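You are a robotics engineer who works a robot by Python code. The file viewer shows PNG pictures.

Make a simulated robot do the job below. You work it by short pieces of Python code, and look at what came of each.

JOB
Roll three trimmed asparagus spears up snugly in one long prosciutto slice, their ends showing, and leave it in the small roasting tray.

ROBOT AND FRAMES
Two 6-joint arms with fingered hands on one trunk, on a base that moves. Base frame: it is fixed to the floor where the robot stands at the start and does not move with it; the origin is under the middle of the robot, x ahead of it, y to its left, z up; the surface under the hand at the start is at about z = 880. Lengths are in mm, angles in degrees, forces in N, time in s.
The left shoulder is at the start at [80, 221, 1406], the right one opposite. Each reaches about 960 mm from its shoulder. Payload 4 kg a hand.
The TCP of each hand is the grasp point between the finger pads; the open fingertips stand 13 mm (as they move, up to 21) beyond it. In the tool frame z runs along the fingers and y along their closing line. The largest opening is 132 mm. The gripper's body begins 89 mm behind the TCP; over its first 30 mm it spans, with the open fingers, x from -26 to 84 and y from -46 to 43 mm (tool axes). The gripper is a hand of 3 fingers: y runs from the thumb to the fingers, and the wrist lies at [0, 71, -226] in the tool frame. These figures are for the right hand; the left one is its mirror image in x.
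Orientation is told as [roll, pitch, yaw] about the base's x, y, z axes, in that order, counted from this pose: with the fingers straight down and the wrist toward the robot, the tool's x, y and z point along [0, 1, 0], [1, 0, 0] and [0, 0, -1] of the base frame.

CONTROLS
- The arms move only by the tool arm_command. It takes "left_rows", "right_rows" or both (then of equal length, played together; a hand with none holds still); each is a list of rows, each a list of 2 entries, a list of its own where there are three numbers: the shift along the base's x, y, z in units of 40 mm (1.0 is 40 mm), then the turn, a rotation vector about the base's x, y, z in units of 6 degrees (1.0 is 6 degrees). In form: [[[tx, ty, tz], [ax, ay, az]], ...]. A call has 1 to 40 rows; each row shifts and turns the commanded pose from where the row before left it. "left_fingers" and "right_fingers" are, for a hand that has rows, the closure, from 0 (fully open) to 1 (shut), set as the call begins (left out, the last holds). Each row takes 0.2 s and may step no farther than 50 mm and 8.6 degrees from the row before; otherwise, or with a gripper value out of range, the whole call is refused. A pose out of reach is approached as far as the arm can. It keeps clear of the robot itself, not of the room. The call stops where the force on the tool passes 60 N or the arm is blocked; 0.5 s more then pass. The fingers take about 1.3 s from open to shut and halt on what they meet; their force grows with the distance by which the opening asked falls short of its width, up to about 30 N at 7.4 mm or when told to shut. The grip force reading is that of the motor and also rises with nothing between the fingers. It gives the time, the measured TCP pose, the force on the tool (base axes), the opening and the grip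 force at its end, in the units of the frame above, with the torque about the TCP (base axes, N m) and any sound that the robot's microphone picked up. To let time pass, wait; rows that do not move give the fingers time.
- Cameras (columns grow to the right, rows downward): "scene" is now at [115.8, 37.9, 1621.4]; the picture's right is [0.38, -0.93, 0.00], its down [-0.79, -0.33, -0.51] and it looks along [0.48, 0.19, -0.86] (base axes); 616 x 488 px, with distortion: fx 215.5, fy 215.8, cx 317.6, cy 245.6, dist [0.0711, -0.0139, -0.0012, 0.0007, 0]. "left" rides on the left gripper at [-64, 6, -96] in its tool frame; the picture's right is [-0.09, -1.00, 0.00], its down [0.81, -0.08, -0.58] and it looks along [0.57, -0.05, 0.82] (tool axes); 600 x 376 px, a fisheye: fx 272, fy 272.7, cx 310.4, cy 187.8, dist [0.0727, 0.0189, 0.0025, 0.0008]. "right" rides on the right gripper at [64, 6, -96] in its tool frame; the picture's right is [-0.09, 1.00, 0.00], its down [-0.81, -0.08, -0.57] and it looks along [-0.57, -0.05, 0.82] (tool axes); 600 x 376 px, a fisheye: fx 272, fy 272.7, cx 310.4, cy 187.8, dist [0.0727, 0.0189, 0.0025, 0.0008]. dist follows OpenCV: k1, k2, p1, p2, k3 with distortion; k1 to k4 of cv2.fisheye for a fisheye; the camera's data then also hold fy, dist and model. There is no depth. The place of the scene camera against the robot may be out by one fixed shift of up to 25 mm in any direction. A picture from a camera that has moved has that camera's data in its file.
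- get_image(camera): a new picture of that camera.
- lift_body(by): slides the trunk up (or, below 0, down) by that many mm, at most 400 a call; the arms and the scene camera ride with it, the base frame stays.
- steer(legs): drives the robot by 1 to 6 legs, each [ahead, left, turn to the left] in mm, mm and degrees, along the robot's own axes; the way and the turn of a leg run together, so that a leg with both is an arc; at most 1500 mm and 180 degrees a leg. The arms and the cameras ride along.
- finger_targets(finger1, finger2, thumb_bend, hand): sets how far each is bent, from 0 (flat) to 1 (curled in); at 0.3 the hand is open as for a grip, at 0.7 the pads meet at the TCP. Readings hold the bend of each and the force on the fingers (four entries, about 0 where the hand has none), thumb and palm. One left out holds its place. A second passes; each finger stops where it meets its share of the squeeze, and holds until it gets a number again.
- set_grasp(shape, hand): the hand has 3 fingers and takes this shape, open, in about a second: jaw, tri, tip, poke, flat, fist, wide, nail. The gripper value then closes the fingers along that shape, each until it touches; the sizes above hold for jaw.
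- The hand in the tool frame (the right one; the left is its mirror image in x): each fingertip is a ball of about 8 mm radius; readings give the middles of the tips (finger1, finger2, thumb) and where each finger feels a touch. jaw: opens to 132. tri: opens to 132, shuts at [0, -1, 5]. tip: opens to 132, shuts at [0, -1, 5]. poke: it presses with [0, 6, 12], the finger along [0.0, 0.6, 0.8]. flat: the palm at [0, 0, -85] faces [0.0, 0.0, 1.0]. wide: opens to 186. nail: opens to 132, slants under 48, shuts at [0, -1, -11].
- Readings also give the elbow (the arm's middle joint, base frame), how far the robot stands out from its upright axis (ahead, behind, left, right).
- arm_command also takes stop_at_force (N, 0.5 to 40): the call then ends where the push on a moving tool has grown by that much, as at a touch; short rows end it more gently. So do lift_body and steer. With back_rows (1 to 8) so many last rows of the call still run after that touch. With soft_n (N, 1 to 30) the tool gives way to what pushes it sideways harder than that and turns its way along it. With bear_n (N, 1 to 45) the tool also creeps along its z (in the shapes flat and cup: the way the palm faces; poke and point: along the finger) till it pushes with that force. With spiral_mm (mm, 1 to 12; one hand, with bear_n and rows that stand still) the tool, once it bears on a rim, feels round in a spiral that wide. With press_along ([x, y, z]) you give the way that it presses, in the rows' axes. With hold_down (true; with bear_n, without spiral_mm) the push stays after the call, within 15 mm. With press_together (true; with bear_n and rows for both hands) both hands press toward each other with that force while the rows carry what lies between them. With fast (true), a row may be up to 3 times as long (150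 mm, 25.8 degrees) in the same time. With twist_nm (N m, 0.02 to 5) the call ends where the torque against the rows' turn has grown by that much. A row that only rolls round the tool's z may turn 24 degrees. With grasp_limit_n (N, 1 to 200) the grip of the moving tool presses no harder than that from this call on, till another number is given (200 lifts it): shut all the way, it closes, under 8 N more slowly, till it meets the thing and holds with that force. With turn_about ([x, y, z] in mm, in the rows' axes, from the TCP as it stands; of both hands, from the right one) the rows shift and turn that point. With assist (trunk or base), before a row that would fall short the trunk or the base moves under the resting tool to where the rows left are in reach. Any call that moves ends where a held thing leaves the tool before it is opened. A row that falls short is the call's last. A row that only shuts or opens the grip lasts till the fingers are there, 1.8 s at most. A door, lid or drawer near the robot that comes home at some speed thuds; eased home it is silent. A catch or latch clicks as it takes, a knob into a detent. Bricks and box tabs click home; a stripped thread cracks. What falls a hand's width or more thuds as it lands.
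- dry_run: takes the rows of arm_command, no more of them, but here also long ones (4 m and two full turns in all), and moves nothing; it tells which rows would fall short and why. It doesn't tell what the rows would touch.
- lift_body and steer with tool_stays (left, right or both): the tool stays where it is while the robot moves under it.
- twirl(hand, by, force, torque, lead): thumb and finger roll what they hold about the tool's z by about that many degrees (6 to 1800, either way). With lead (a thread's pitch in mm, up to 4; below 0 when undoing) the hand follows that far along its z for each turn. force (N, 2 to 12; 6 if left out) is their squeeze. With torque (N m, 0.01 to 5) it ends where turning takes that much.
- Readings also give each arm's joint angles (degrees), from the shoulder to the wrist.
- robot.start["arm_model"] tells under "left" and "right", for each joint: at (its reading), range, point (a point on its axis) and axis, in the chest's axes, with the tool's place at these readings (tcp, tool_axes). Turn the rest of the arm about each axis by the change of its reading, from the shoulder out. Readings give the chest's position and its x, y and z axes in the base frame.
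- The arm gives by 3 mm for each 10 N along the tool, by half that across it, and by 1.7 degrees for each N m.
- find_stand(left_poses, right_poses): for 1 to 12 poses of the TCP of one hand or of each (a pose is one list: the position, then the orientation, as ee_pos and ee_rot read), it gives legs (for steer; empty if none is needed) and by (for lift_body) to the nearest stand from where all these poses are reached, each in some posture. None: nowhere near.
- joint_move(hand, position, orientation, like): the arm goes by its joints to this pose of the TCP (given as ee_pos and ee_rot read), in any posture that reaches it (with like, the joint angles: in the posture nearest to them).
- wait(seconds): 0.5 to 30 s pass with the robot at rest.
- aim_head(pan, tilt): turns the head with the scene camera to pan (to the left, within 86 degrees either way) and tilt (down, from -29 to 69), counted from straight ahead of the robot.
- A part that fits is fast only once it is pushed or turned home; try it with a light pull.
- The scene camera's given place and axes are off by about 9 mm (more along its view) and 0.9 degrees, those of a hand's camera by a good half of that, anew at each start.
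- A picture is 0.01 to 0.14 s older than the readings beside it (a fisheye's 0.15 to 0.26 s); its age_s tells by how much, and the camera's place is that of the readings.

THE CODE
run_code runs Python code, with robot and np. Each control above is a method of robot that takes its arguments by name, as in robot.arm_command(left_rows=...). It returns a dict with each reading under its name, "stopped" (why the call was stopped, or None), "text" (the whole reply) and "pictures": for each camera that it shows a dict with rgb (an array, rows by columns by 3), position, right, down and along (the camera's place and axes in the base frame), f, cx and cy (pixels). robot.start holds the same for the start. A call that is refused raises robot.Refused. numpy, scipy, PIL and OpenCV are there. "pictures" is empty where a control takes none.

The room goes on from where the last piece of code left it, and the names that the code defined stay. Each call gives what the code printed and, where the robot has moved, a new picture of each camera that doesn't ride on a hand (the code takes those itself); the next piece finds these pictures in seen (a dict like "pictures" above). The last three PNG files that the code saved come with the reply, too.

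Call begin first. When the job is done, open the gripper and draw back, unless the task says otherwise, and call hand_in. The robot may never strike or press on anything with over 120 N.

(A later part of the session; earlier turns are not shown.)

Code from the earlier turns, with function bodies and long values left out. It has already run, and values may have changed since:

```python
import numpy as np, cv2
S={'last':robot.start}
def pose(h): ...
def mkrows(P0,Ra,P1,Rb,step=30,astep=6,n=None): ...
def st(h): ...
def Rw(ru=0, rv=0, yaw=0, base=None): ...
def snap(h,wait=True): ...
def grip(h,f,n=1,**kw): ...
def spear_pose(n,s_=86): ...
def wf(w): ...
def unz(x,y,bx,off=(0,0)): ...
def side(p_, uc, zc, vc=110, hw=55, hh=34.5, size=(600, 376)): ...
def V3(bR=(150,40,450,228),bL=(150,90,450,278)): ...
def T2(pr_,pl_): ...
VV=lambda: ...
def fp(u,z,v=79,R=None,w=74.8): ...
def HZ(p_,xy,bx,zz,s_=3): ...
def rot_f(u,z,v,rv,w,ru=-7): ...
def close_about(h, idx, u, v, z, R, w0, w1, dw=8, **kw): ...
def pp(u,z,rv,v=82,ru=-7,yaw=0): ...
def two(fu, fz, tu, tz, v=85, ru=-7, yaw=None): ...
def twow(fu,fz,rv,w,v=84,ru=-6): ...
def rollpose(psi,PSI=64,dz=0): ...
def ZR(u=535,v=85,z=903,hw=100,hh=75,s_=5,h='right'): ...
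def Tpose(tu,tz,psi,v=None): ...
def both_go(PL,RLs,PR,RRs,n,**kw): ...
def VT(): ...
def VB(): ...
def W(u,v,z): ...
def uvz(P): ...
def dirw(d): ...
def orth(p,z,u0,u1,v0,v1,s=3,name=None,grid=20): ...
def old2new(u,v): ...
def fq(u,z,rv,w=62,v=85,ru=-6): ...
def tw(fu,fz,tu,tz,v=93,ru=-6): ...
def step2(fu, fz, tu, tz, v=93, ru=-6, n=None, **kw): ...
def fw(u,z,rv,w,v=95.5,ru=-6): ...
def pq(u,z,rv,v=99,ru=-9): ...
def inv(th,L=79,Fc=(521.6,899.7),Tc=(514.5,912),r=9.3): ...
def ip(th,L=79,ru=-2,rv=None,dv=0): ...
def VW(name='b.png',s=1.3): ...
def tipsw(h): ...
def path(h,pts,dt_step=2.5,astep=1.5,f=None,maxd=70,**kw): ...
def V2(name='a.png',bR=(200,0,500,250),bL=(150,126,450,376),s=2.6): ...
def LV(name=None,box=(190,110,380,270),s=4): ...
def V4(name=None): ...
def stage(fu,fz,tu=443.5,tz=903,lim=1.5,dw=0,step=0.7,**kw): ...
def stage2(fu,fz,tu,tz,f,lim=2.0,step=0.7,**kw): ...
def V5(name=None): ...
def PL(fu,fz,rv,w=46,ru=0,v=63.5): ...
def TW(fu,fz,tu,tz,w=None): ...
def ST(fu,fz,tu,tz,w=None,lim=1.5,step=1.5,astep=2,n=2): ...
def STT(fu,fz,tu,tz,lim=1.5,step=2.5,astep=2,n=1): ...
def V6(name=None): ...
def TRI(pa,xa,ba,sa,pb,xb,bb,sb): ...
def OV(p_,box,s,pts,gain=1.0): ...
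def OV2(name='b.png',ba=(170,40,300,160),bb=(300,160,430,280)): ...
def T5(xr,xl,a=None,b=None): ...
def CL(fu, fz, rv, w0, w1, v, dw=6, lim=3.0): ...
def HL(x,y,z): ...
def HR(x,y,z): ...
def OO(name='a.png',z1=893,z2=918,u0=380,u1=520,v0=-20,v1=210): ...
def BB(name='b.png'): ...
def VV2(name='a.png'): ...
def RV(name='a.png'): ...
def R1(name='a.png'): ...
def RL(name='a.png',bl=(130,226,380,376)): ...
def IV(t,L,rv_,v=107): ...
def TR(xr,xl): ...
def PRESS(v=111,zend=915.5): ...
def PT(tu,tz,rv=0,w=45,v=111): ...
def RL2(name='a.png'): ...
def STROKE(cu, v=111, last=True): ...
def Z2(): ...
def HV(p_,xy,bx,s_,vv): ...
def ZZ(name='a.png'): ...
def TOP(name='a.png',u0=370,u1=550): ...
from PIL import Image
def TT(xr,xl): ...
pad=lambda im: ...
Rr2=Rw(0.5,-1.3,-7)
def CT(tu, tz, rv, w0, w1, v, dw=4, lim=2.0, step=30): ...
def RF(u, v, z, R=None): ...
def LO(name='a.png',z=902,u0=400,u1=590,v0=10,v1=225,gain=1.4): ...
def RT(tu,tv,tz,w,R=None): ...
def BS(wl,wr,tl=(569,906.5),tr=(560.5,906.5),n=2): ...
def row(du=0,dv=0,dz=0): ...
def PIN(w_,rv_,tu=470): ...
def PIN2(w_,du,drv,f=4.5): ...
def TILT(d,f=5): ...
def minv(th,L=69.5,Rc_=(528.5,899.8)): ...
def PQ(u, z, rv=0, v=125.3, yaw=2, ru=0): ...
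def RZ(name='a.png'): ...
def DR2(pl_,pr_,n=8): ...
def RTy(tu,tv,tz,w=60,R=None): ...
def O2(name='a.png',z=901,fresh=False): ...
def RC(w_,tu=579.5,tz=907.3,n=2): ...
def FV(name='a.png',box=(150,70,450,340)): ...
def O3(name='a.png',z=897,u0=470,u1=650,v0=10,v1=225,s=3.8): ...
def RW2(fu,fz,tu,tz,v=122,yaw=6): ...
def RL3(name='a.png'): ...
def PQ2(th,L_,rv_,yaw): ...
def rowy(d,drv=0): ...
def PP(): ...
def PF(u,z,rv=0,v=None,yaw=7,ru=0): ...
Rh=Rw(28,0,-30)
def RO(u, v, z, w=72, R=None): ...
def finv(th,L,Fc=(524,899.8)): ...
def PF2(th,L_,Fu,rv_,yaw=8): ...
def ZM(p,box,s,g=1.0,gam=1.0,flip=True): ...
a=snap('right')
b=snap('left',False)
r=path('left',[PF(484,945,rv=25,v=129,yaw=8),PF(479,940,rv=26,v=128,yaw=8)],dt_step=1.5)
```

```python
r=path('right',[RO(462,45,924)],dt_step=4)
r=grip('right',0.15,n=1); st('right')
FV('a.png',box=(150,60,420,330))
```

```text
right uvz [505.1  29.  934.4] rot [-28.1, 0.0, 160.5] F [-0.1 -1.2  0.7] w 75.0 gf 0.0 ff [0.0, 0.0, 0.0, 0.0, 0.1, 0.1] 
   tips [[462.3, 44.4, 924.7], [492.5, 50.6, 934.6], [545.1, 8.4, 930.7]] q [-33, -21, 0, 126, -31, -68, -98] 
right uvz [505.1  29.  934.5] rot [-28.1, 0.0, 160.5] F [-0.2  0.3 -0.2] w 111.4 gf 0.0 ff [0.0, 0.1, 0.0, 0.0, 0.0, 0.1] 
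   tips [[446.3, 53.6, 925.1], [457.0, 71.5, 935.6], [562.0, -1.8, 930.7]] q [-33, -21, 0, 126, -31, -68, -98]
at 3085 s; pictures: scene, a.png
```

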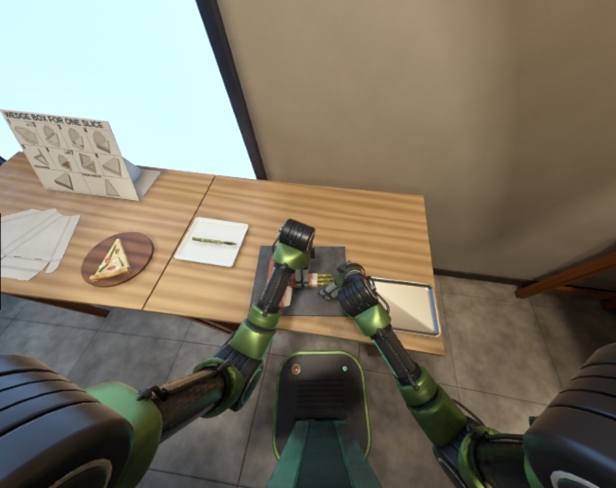

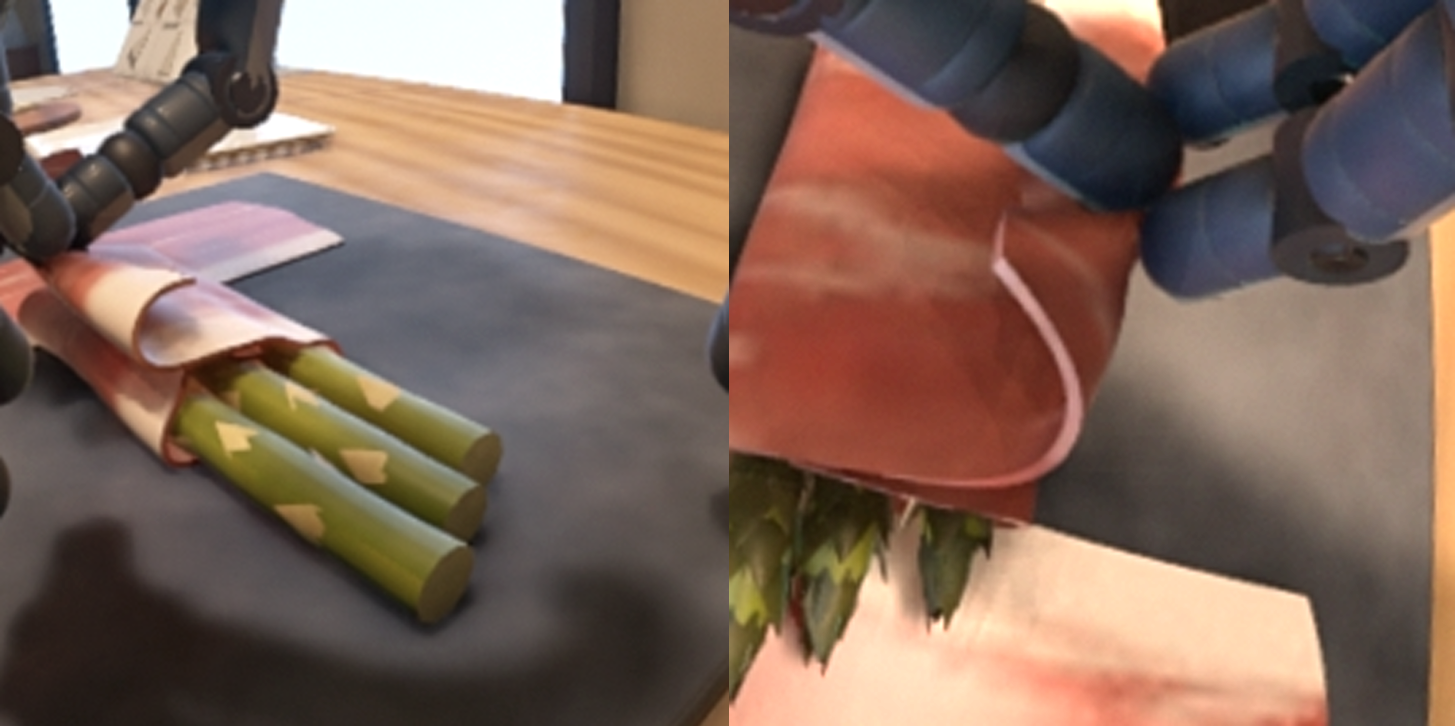

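```python
r=path('left',[PF(473,933,rv=24,v=127,yaw=8),PF(470,924,rv=20,v=127,yaw=8)],dt_step=1.5); print(r['stopped'],PP()); print('reach' , 'out of reach' in r['text'])
def V2(name='a.png',box=(130,90,370,300),lb=(100,136,360,376)):
    a=snap('right'); b=snap('left',False); S['R'],S['L']=a,b
    i1=OV(a,box,3.6,[],1.15); i2=OV(b,lb,3.15,[],1.5); h=min(i1.shape[0],i2.shape[0])
    Image.fromarray(np.hstack([i1[:h],i2[:h]])).save(name)
V2('a.png')
```

```text
left uvz [473.3 127.5 926.7] rot [0.3, -20.4, -161.3] F [0.5 0.4 0.2] w 0.0 gf 7.9 ff [0.1, 0.1, 0.0, 0.0, 0.0, 0.1] 
   tips [[460.6, 137.9, 923.2], [466.5, 114.8, 925.6], [475.0, 128.3, 922.7]] q [-27, -2, 0, 114, -9, -95, -153] 
None [469.5 127.  923.5]
reach False
at 3089 s; pictures: scene, a.png
```

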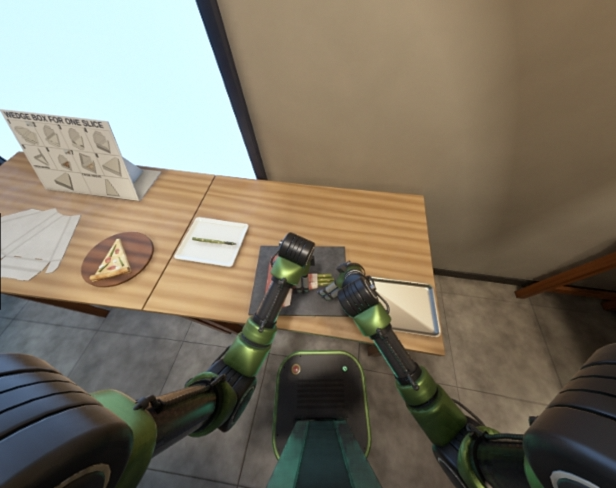

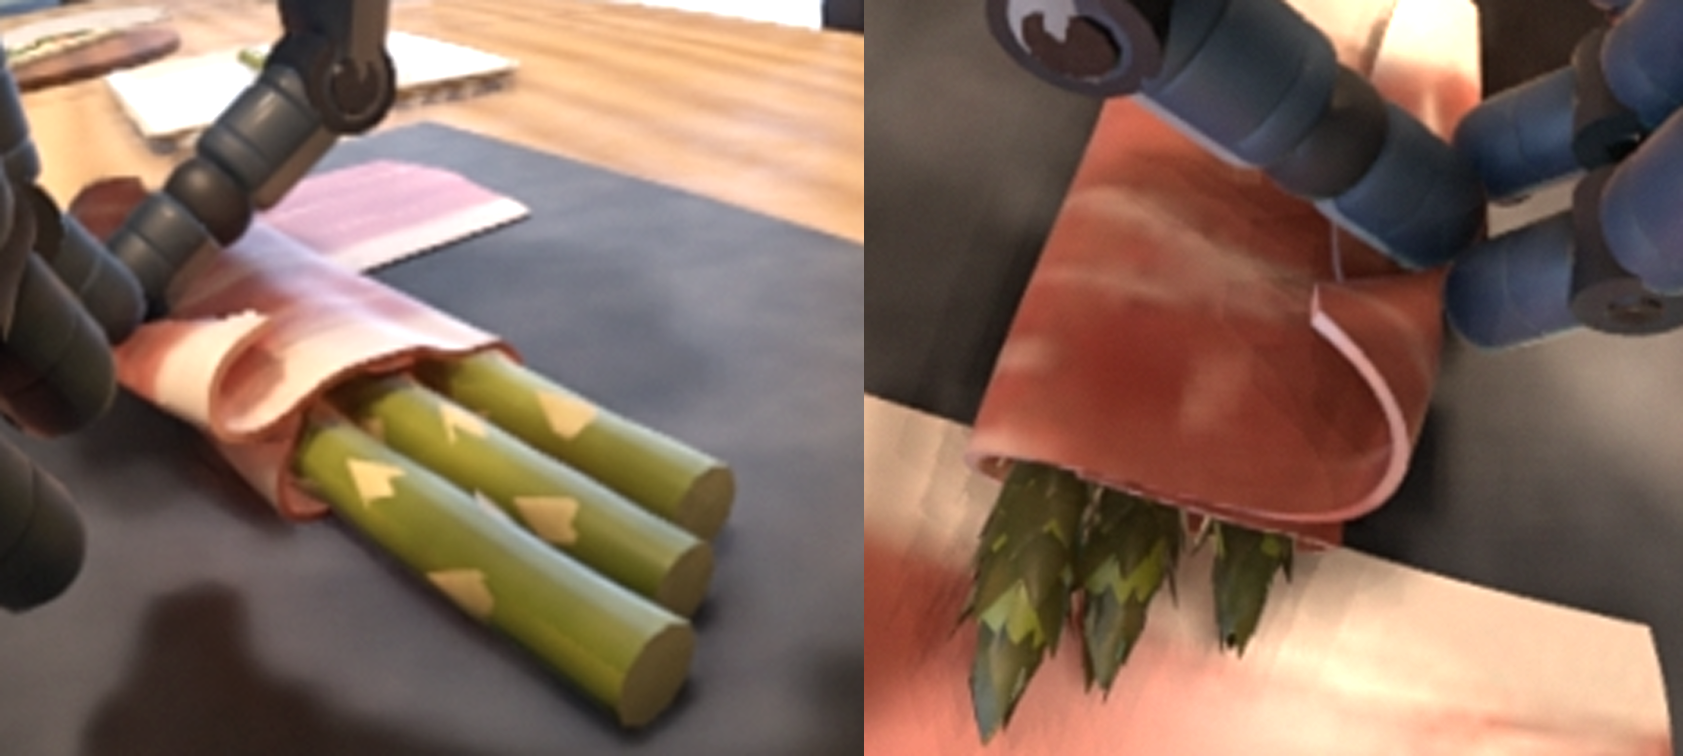

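```python
r=path('left',[PF(469,919,rv=8,v=127,yaw=8)],dt_step=1.5); print(r['stopped'],PP())
V2('a.png')
p=PF(461,921,rv=6,v=126,yaw=8)
r=path('left',[p],dt_step=2.5,f=wf(22)); print(r['stopped'])
r=path('left',[PF(456,945,rv=6,v=126,yaw=8)],dt_step=3); print(r['stopped'])
V2('b.png')
```

```text
left uvz [472.3 127.5 921.9] rot [0.2, -8.2, -161.6] F [-0.4 -0.9  0.1] w 0.0 gf 8.5 ff [0.1, 0.0, 0.0, 0.0, 0.0, 0.1] 
   tips [[460.7, 138.1, 916.1], [465.9, 114.9, 919.0], [474.9, 128.4, 918.4]] q [-32, -9, 0, 120, -17, -84, -149] 
None [469.3 127.1 918. ]
left uvz [463.8 127.8 926.3] rot [-0.4, -6.1, -161.4] F [-0.3  0.5  0.3] w 24.1 gf 0.0 ff [0.1, 0.0, 0.0, 0.1, 0.0, 0.1] 
   tips [[443.2, 136.9, 922.9], [446.2, 113.2, 923.2], [486.1, 131.0, 920.2]] q [-34, -11, 0, 122, -19, -83, -148] 
None
left uvz [460.  126.3 947. ] rot [0.1, -5.8, -161.6] F [0.  0.2 0.6] w 21.8 gf 0.1 ff [0.0, 0.0, 0.0, 0.1, 0.0, 0.0] 
   tips [[439.4, 135.5, 943.4], [442.3, 111.8, 943.9], [480.1, 129.3, 941.0]] q [-34, -10, 0, 126, -19, -86, -148] 
None
at 3096 s; pictures: scene, a.png, b.png
```

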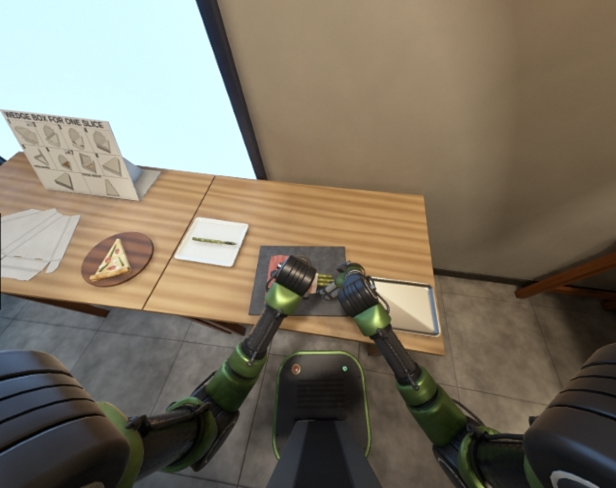

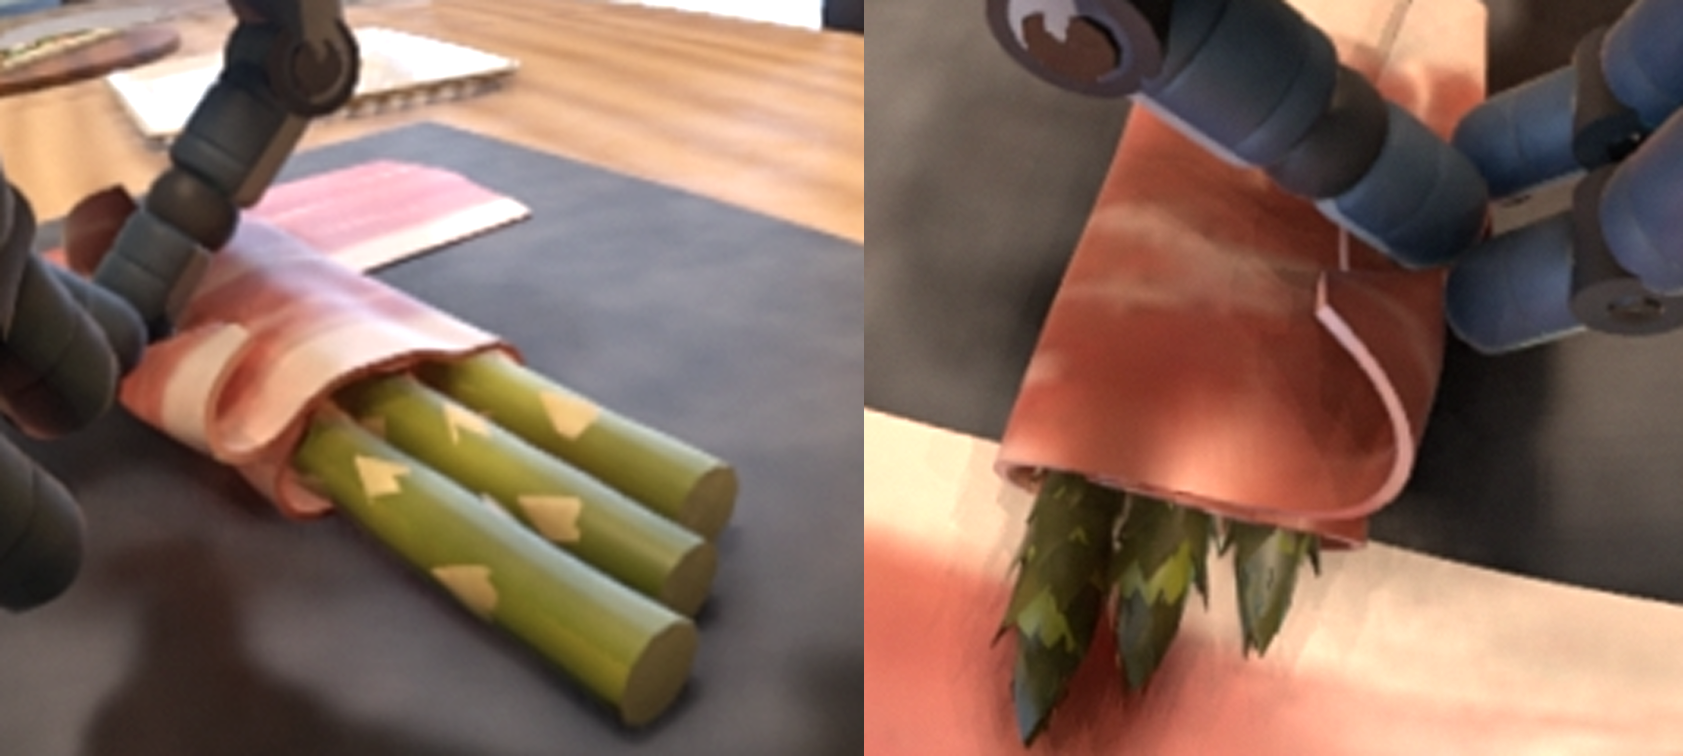

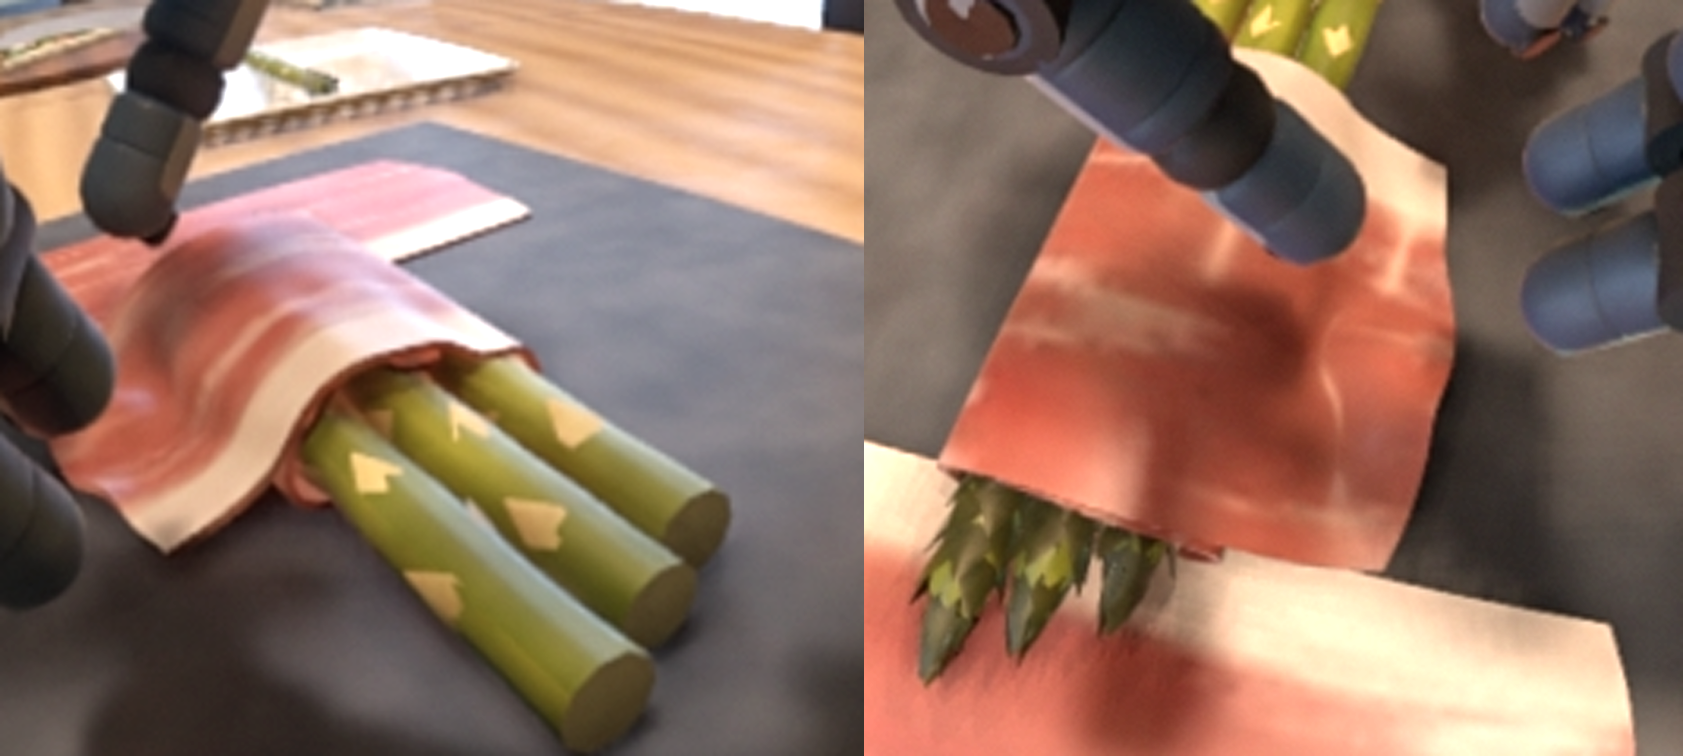

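```python
r=path('left',[(490,122,975,Rw(0,0,8))],dt_step=6,astep=3,f=wf(90)); print(r['stopped'])
O3('a.png',z=905,u0=420,u1=600,v0=0,v1=225,s=3.6)
V2('b.png')
```

```text
left uvz [490.  122.  975.4] rot [0.2, 0.1, -161.7] F [0.1 0.3 0. ] w 87.7 gf 0.1 ff [0.1, 0.1, 0.1, 0.1, 0.0, 0.0] 
   tips [[437.1, 126.9, 970.3], [439.8, 103.1, 970.5], [544.2, 129.3, 971.2]] q [-35, -8, 0, 127, -22, -85, -149] 
None
at 3098 s; pictures: scene, a.png, b.png
```

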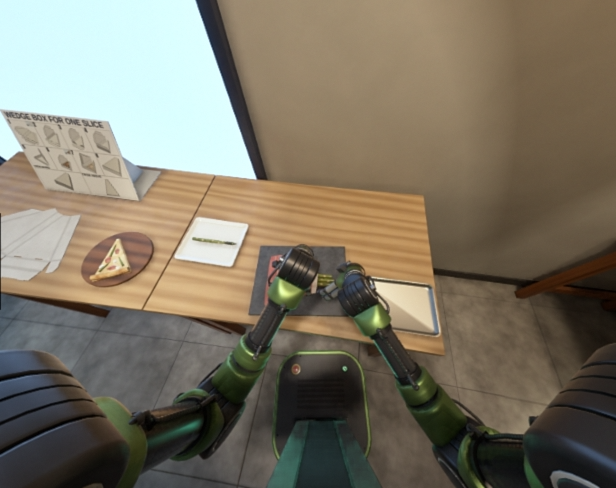

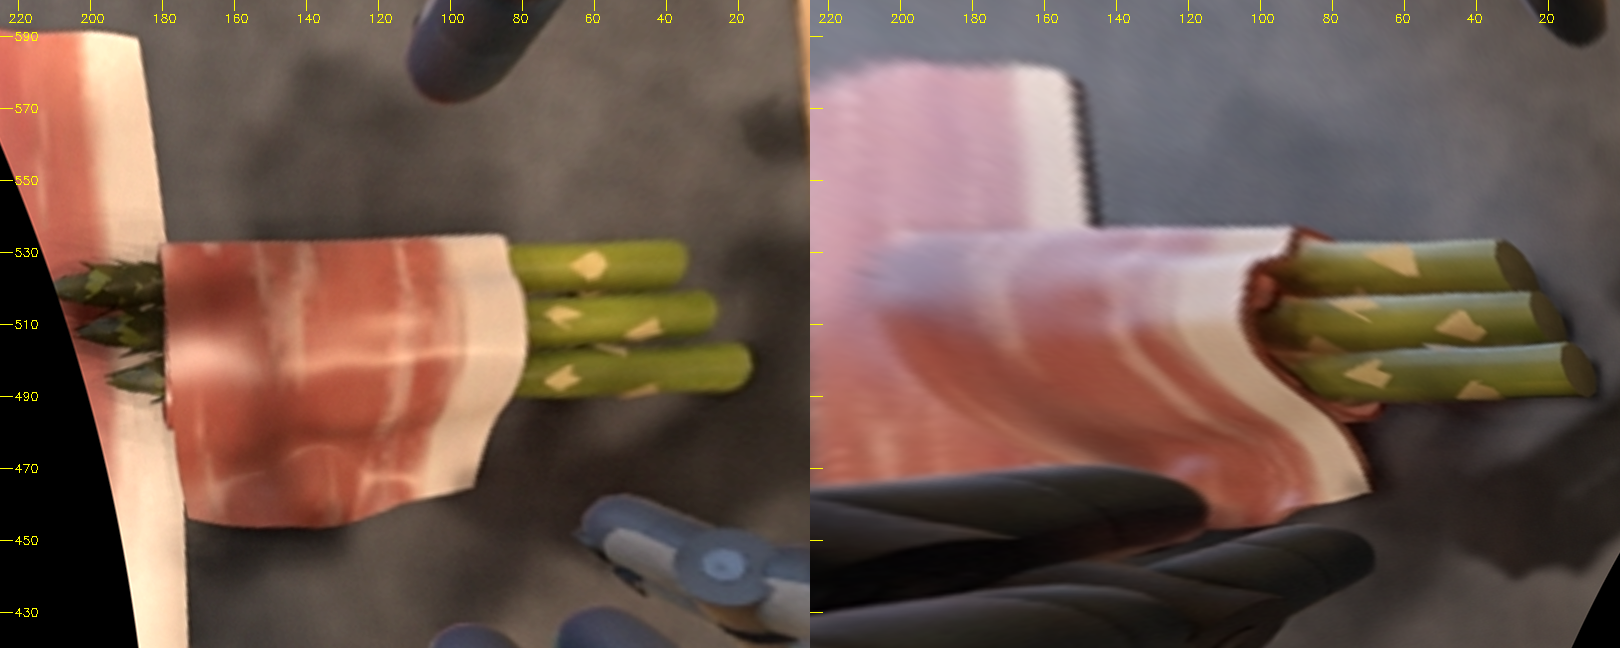

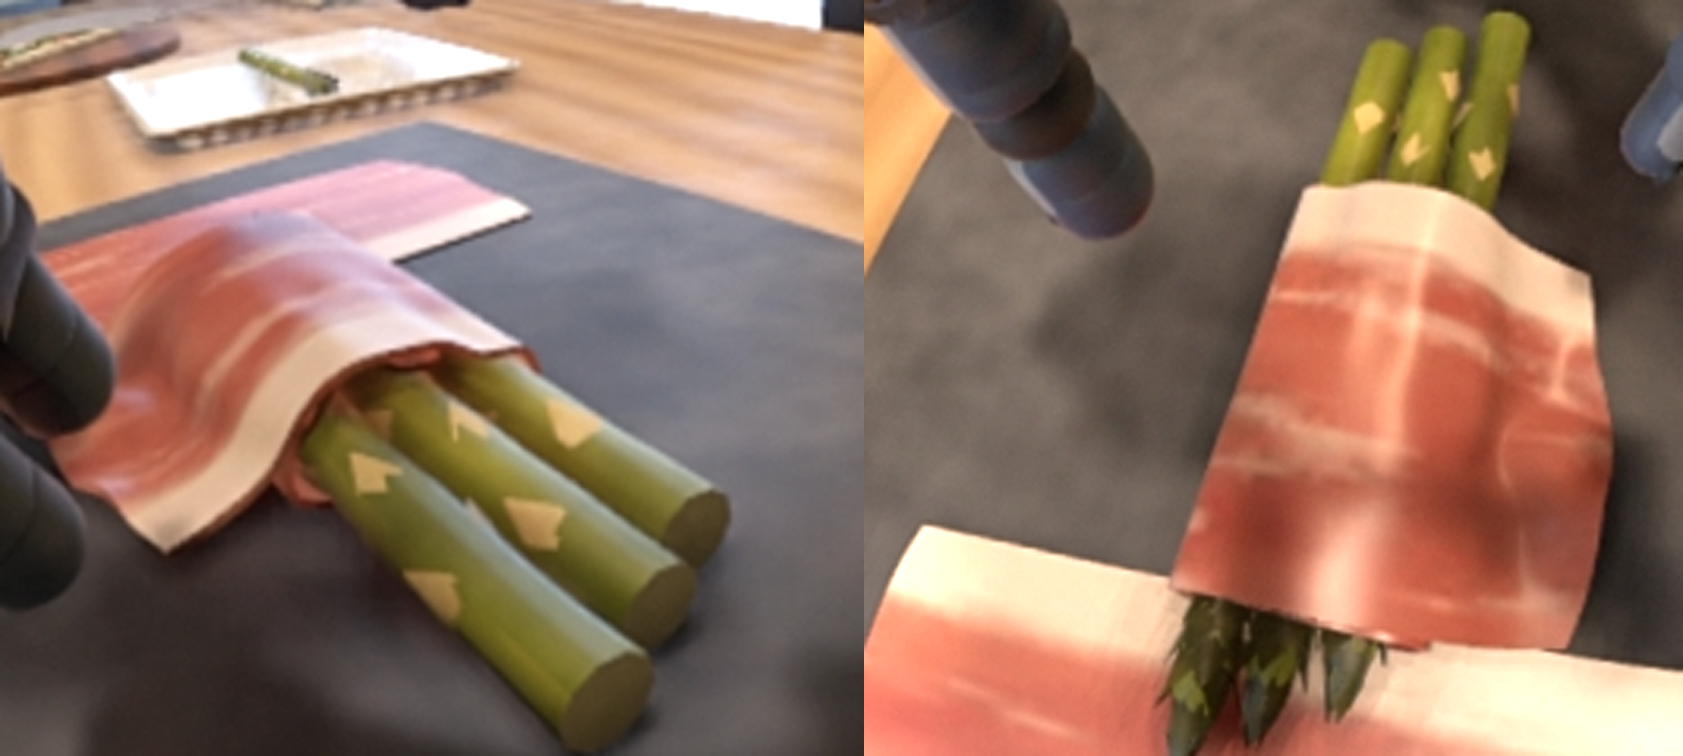

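```python
print(np.round(Rr2,2)); 
for ru in range(0,60,1):
    for yaw in range(-40,40,1):
        for rv in range(-30,31,1):
            pass
from scipy.spatial.transform import Rotation as Rot
from scipy.optimize import least_squares
def angs(R):
    s=least_squares(lambda x:Rot.from_matrix(Rw(*x)@R.T).as_rotvec(),[10,0,0]); return np.round(s.x,1)
print(angs(Rr2),angs(Rh),angs(pose('right')[1]))
```

```text
[[ 0.06 -1.    0.02]
 [-1.   -0.06  0.01]
 [-0.01 -0.02 -1.  ]]
[ 0.5 -1.3 -7. ] [ 28.  -0. -30.] [ 28.1  -0.  -30. ]
at 3098 s; pictures: none, as the robot has not moved
```

```python
r=grip('right',wf(72),n=1); st('right')
p1=RF(492,20,932); p2=RF(497,-2,922); p3=RF(497,-2,903.5)
print(np.round(p1[:3],1),np.round(p2[:3],1),np.round(p3[:3],1))
r=path('right',[p1,p2],dt_step=5,astep=3); print(r['stopped'],'out of reach' in r['text'])
r=path('right',[p3],dt_step=2.5,stop_at_force=4); print(r['stopped'],'out of reach' in r['text'])
O3('a.png',z=900,u0=440,u1=600,v0=-20,v1=225,s=3.3)
```

```text
right uvz [505.1  29.1 934.5] rot [-28.1, 0.0, 160.5] F [ 0.2 -1.   0.4] w 71.2 gf 0.0 ff [0.1, 0.0, 0.0, 0.0, 0.0, 0.0] 
   tips [[464.4, 43.6, 923.6], [472.6, 61.7, 936.3], [544.3, 8.2, 930.6]] q [-33, -21, 0, 126, -31, -68, -98] 
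[534.7   3.2 936.9] [539.7 -18.8 926.9] [539.7 -18.8 908.4]
right uvz [539.8 -18.8 926.2] rot [-0.2, 1.0, -176.7] F [-0.  -0.1  0.4] w 72.2 gf 0.0 ff [0.1, 0.0, 0.0, 0.0, 0.0, 0.0] 
   tips [[494.6, -24.8, 920.6], [497.2, -1.9, 921.5], [583.5, -25.0, 923.5]] q [-27, -9, 0, 119, -26, -78, -141] 
None False
right uvz [539.7 -19.4 909.5] rot [-0.2, 1.6, -176.8] F [-0.2 -0.5  0.7] w 72.2 gf 0.0 ff [0.1, 0.1, 0.0, 0.1, 0.0, 0.0] 
   tips [[494.5, -25.3, 903.4], [497.1, -2.5, 904.3], [583.4, -25.7, 907.2]] q [-27, -10, 0, 117, -26, -75, -140] 
None False
at 3106 s; pictures: scene, a.png
```

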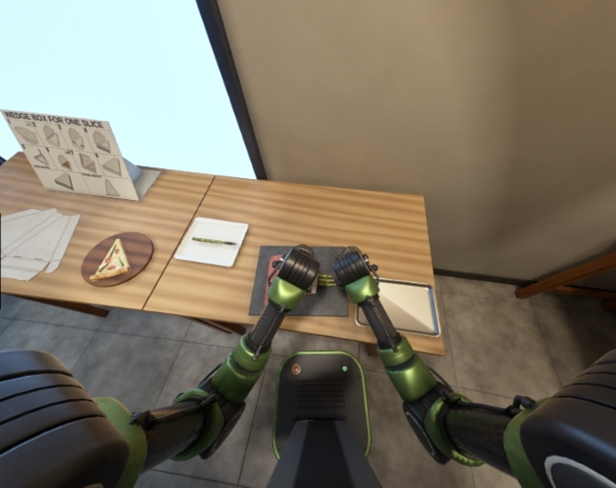

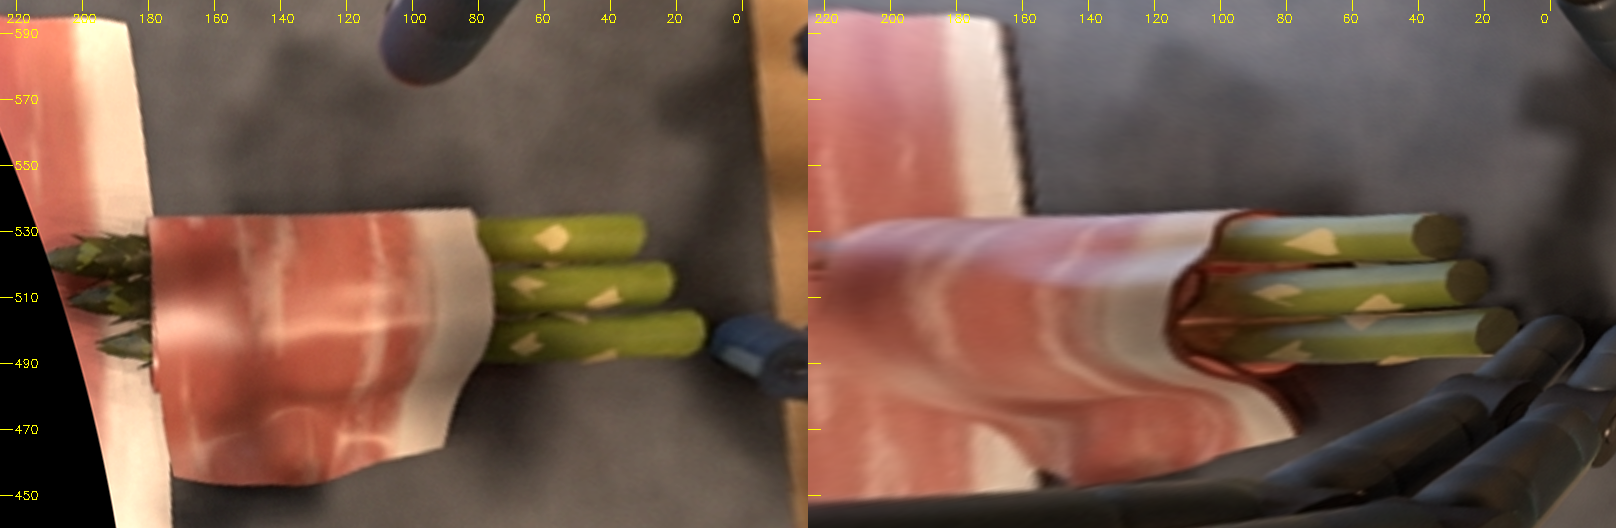

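```python
r=path('right',[RF(499.5,3,903),RF(499.5,17,903)],dt_step=1.5,stop_at_force=4); print(r['stopped'],'out of reach' in r['text'])
O3('a.png',z=900,u0=440,u1=600,v0=-20,v1=225,s=3.3)
```

```text
right uvz [539.8   1.8 906.8] rot [-0.6, 1.4, -176.1] F [ 0.1 -1.   1.6] w 72.3 gf 0.0 ff [0.7, 1.2, 0.1, 0.0, 0.1, 0.1] 
   tips [[494.7, -4.6, 900.8], [497.7, 19.5, 901.2], [583.6, -3.9, 904.4]] q [-29, -8, 0, 115, -27, -75, -138] 
None False
at 3110 s; pictures: scene, a.png
```

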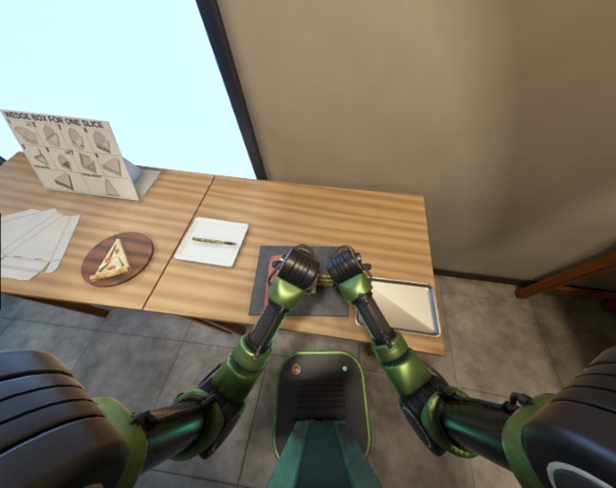

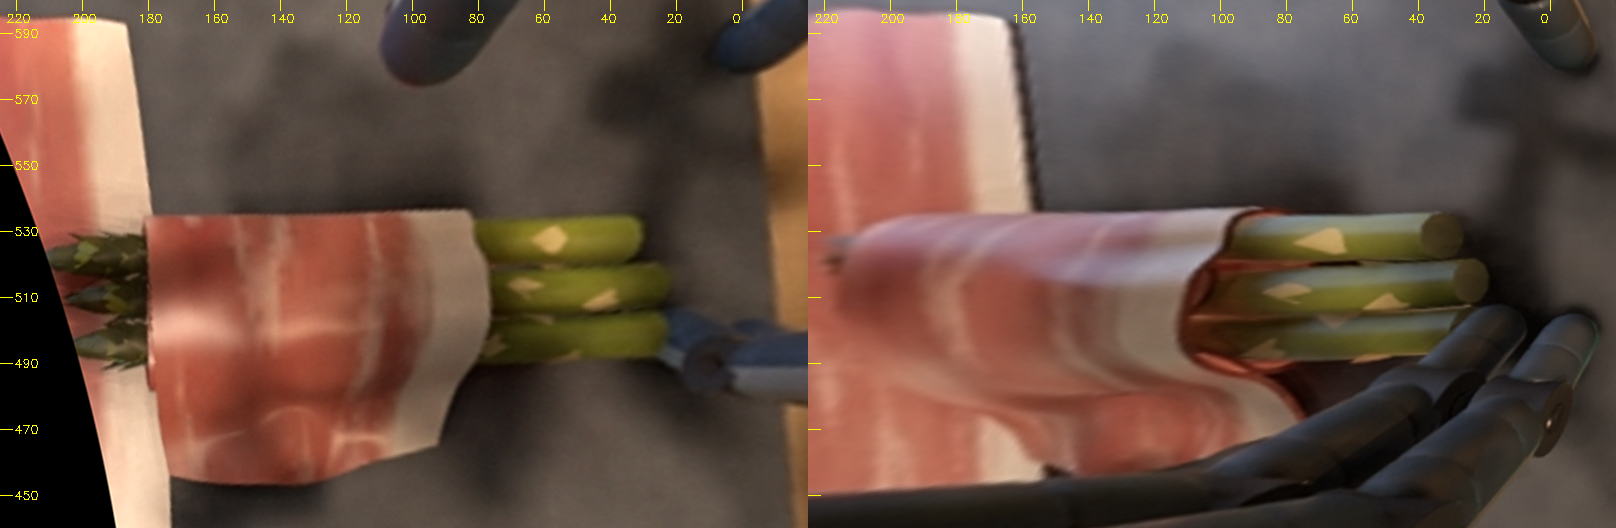

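```python
r=path('right',[RF(499,18,904.5),RF(499,27,904.5)],dt_step=1.5,stop_at_force=4); print(r['stopped'],'out of reach' in r['text'])
r=path('right',[RF(498,12,904.5),RF(514,12,904.5)],dt_step=2.5); print(r['stopped'])
r=path('right',[RF(514.5,26,904)],dt_step=1.5,stop_at_force=4); print(r['stopped'],'out of reach' in r['text'])
O3('a.png',z=900,u0=440,u1=600,v0=-20,v1=225,s=3.3)
```

```text
right uvz [540.7   7.3 910.6] rot [-0.6, 1.3, -176.5] F [ 0.1 -0.   0.3] w 72.1 gf 0.1 ff [0.0, 0.4, 0.1, 0.0, 0.0, 0.0] 
   tips [[495.5, 1.3, 904.7], [499.3, 24.8, 904.1], [584.4, 1.3, 908.1]] q [-30, -7, 0, 115, -28, -76, -137] 
None False
right uvz [556.7  -3.7 911.8] rot [-0.7, 1.3, -176.6] F [1.1 0.3 0.8] w 72.3 gf 0.0 ff [0.0, 0.0, 0.0, 0.0, 0.0, 0.0] 
   tips [[511.6, -9.7, 905.9], [515.4, 13.8, 905.4], [600.5, -9.8, 909.3]] q [-27, -6, 0, 114, -26, -75, -140] 
None
right uvz [555.9   6.9 910.2] rot [-0.1, 1.4, -176.6] F [-0.5 -0.8 -1.3] w 72.1 gf 0.1 ff [0.1, 0.3, 0.1, 0.1, 0.1, 0.0] 
   tips [[510.8, 0.8, 904.3], [514.6, 24.3, 903.6], [599.7, 0.7, 907.8]] q [-29, -5, 0, 113, -28, -76, -138] 
None False
at 3119 s; pictures: scene, a.png
```

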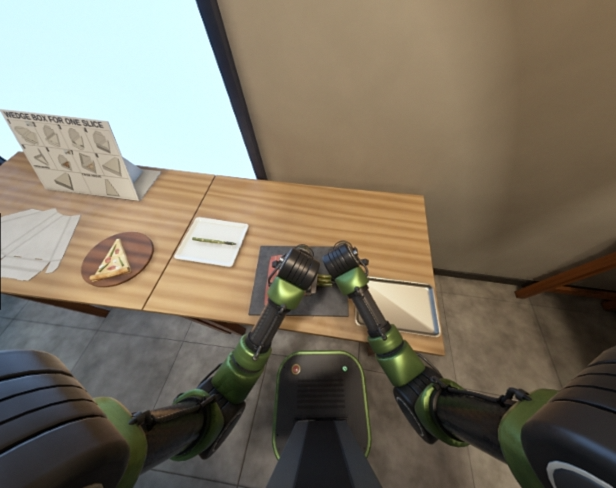

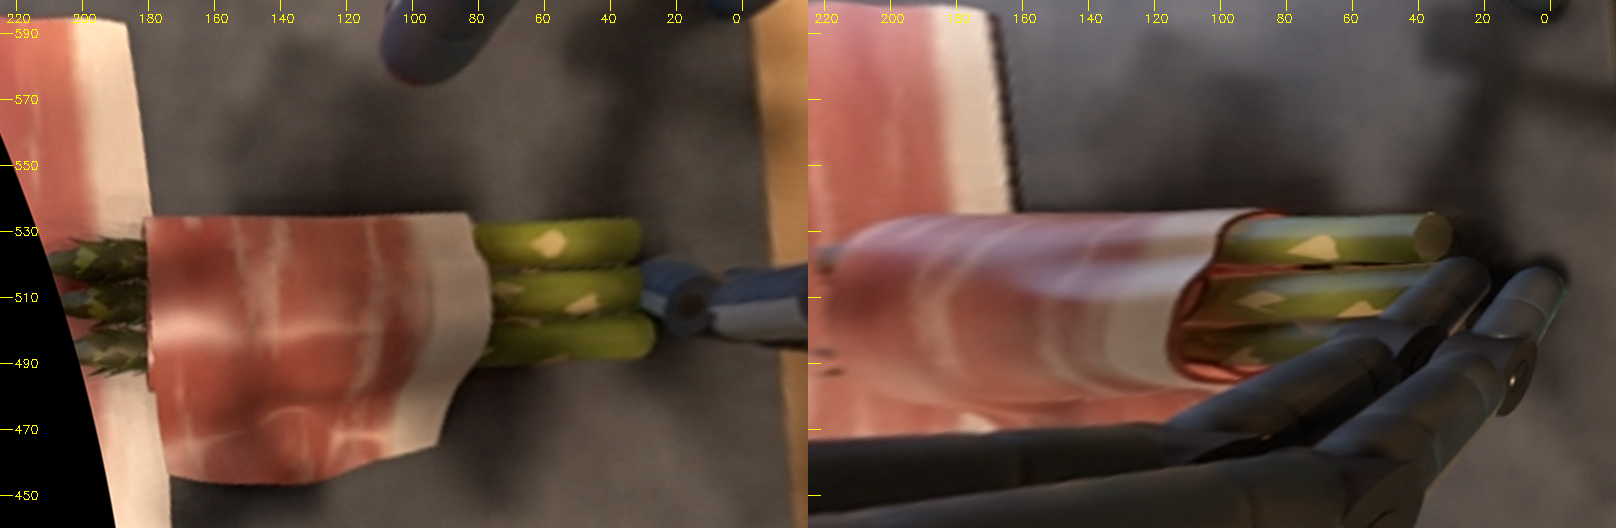

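```python
r=path('right',[RF(514,31,904)],dt_step=1.5,stop_at_force=4); print(r['stopped'])
r=path('right',[RF(514,18,904.5),RF(528,18,904.5)],dt_step=2.5); print(r['stopped'])
r=path('right',[RF(528,31,904)],dt_step=1.5,stop_at_force=4); print(r['stopped'])
r=path('right',[RF(528,16,904.5),RF(498,16,904.5)],dt_step=3); print(r['stopped'])
r=path('right',[RF(498,31,904)],dt_step=1.5,stop_at_force=4); print(r['stopped'])
r=path('right',[RF(498,14,905),RF(498,5,925)],dt_step=3); print(r['stopped'])
O3('a.png',z=900,u0=440,u1=600,v0=-20,v1=225,s=3.3)
```

```text
right uvz [556.1  15.6 911.1] rot [-0.6, 1.2, -176.6] F [0.2 0.7 0.4] w 72.1 gf 0.1 ff [0.0, 0.3, 0.0, 0.0, 0.0, 0.0] 
   tips [[511.0, 9.6, 905.3], [514.8, 33.1, 904.7], [599.9, 9.5, 908.5]] q [-30, -5, 0, 112, -27, -76, -137] 
None
right uvz [567.5   0.4 911.3] rot [-0.6, 1.2, -176.6] F [ 0.5  0.2 -0.9] w 72.3 gf 0.1 ff [0.0, 0.1, 0.0, 0.0, 0.1, 0.0] 
   tips [[522.3, -5.7, 905.5], [525.4, 17.9, 904.7], [611.2, -5.8, 908.7]] q [-26, -4, 0, 112, -26, -75, -140] 
None
right uvz [570.8  14.3 909.1] rot [-0.5, 1.5, -176.1] F [ 0.4 -1.   0.6] w 72.3 gf 0.0 ff [0.0, 0.3, 0.0, 0.0, 0.1, 0.1] 
   tips [[525.8, 7.8, 903.0], [528.7, 31.5, 902.3], [614.7, 8.5, 906.7]] q [-28, -3, 0, 110, -27, -75, -139] 
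None
right uvz [539.6  -2.1 912.1] rot [-0.6, 1.4, -176.7] F [ 0.1  0.6 -0.2] w 72.1 gf 0.0 ff [0.0, 0.0, 0.0, 0.1, 0.0, 0.0] 
   tips [[494.5, -8.1, 906.1], [497.7, 15.5, 905.4], [583.4, -8.3, 909.7]] q [-29, -8, 0, 116, -27, -76, -138] 
None
right uvz [540.   14.2 909.6] rot [-0.6, 1.4, -176.7] F [ 0.4 -0.4 -0.3] w 72.0 gf 0.0 ff [0.0, 0.5, 0.1, 0.0, 0.0, 0.0] 
   tips [[494.8, 8.2, 903.6], [497.6, 31.7, 903.3], [583.8, 8.0, 907.2]] q [-31, -7, 0, 114, -28, -77, -136] 
None
right uvz [541.3 -12.9 933.1] rot [-0.6, 0.9, -176.4] F [0.2 0.4 0.3] w 72.5 gf 0.1 ff [0.0, 0.0, 0.1, 0.0, 0.1, 0.0] 
   tips [[496.1, -19.1, 927.5], [499.4, 5.0, 926.9], [585.1, -18.9, 930.3]] q [-27, -8, 0, 120, -25, -79, -142] 
None
at 3137 s; pictures: scene, a.png
```

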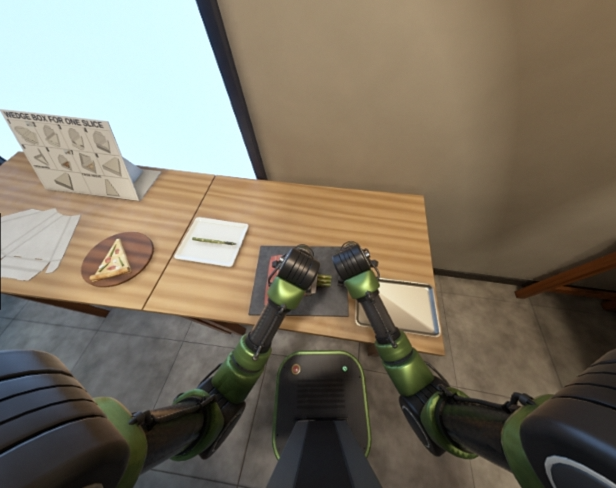

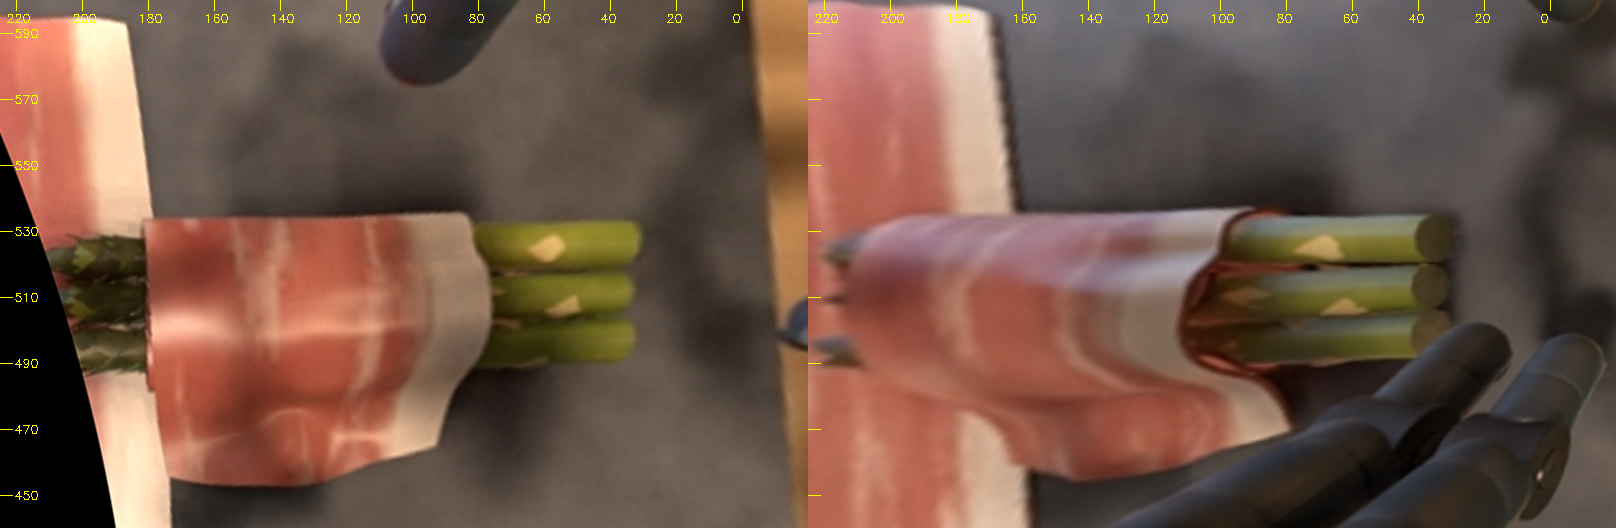

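```python
r=path('right',[(530,-50,970,Rw(0,0,0)),(490,-90,1000,Rw(0,0,0)),(460,-130,1030,Rw(0,0,0)),(450,-150,1070,Rw(0,0,0))],dt_step=12,astep=3,f=0.0); print(r['stopped'],'out of reach' in r['text'])
a=snap('right')
def GR(p,z,u0,u1,v0,v1,s):
    im=np.array(orth(p,z,u0,u1,v0,v1,s=s)).copy()
    for u in range(20*(u0//20+1),u1,20):
        y=int((u1-u)*s); cv2.line(im,(0,y),(12,y),(255,255,0),1); cv2.putText(im,str(u),(14,y+4),0,0.4,(255,255,0),1)
    for v in range(40*(v0//40+1),v1,40):
        x=int((v1-v)*s); cv2.line(im,(x,0),(x,10),(255,255,0),1); cv2.putText(im,str(v),(x-10,22),0,0.4,(255,255,0),1)
    return im
Image.fromarray(GR(a,900,330,600,-360,20,2.8)).save('a.png')
Image.fromarray(cv2.resize(a['rgb'][::-1,::-1],None,fx=2,fy=2)).save('b.png')
P0,Ra=pose('left')
for tgt in [(455,-190,905),(455,-170,905),(540,-180,935)]:
    rows=mkrows(P0,Ra,W(500,0,975),Rw(0,0,2),50,8,1)+mkrows(W(500,0,975),Rw(0,0,2),W(*tgt),Rw(0,0,2),50,8,1)
    print(robot.dry_run(left_rows=rows)['text'][:500]); print('--')
```

```text
right uvz [ 466.4 -123.7 1023.8] rot [0.1, 0.4, -169.5] F [-0.4  0.1  0. ] w 131.9 gf 0.0 ff [0.0, 0.1, 0.0, 0.1, 0.1, 0.0] 
   tips [[391.5, -135.0, 1018.3], [392.1, -111.5, 1018.4], [541.3, -123.7, 1019.4]] q [-10, -21, 0, 147, -11, -86, -166] 
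None True
left hand would fall short: row 2 (row 2: the arm would meet the other arm; short by 162.0 mm and 0.0 degrees; another posture of the arm reaches the last pose; with assist the robot looks for a place from which the rows are in reach)
left fingertips at the last pose, as now bent (base frame): [[402.0, -38.0, 900.0], [408.0, -62.0, 900.0], [508.0, -27.0, 901.0]]
--
left hand would fall short: row 2 (row 2: the arm would meet the other arm; short by 142.0 mm and 0.0 degrees; no clear posture reaches the last pose from here; it does with the base -141.0 mm ahead and -141.0 to the left; with assist the robot looks for a place from which the rows are in reach)
left fingertips at the last pose, as now bent (base frame): [[399.0, -19.0, 900.0], [404.0, -42.0, 900.0], [505.0, -7.0, 901.0]]
--
left hand would fall short: row 2 (row 2: the arm would meet the other arm; short by 146.0 mm and 0.0 degrees; no clear posture reaches the last pose from here; it does with the base -71.0 mm ahead and -71.0 to the left and the trunk moved by -150.0; it does with the tool turned by [25.0, -16.0, 0.0] degrees about the base axes; with assist the robot looks for a place from which the rows are in reach)
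left fingertips at the last pose, as now bent (base frame): [[484.0, -13.0, 930.0], [489.0, -36
--
at 3141 s; pictures: scene, a.png, b.png
```

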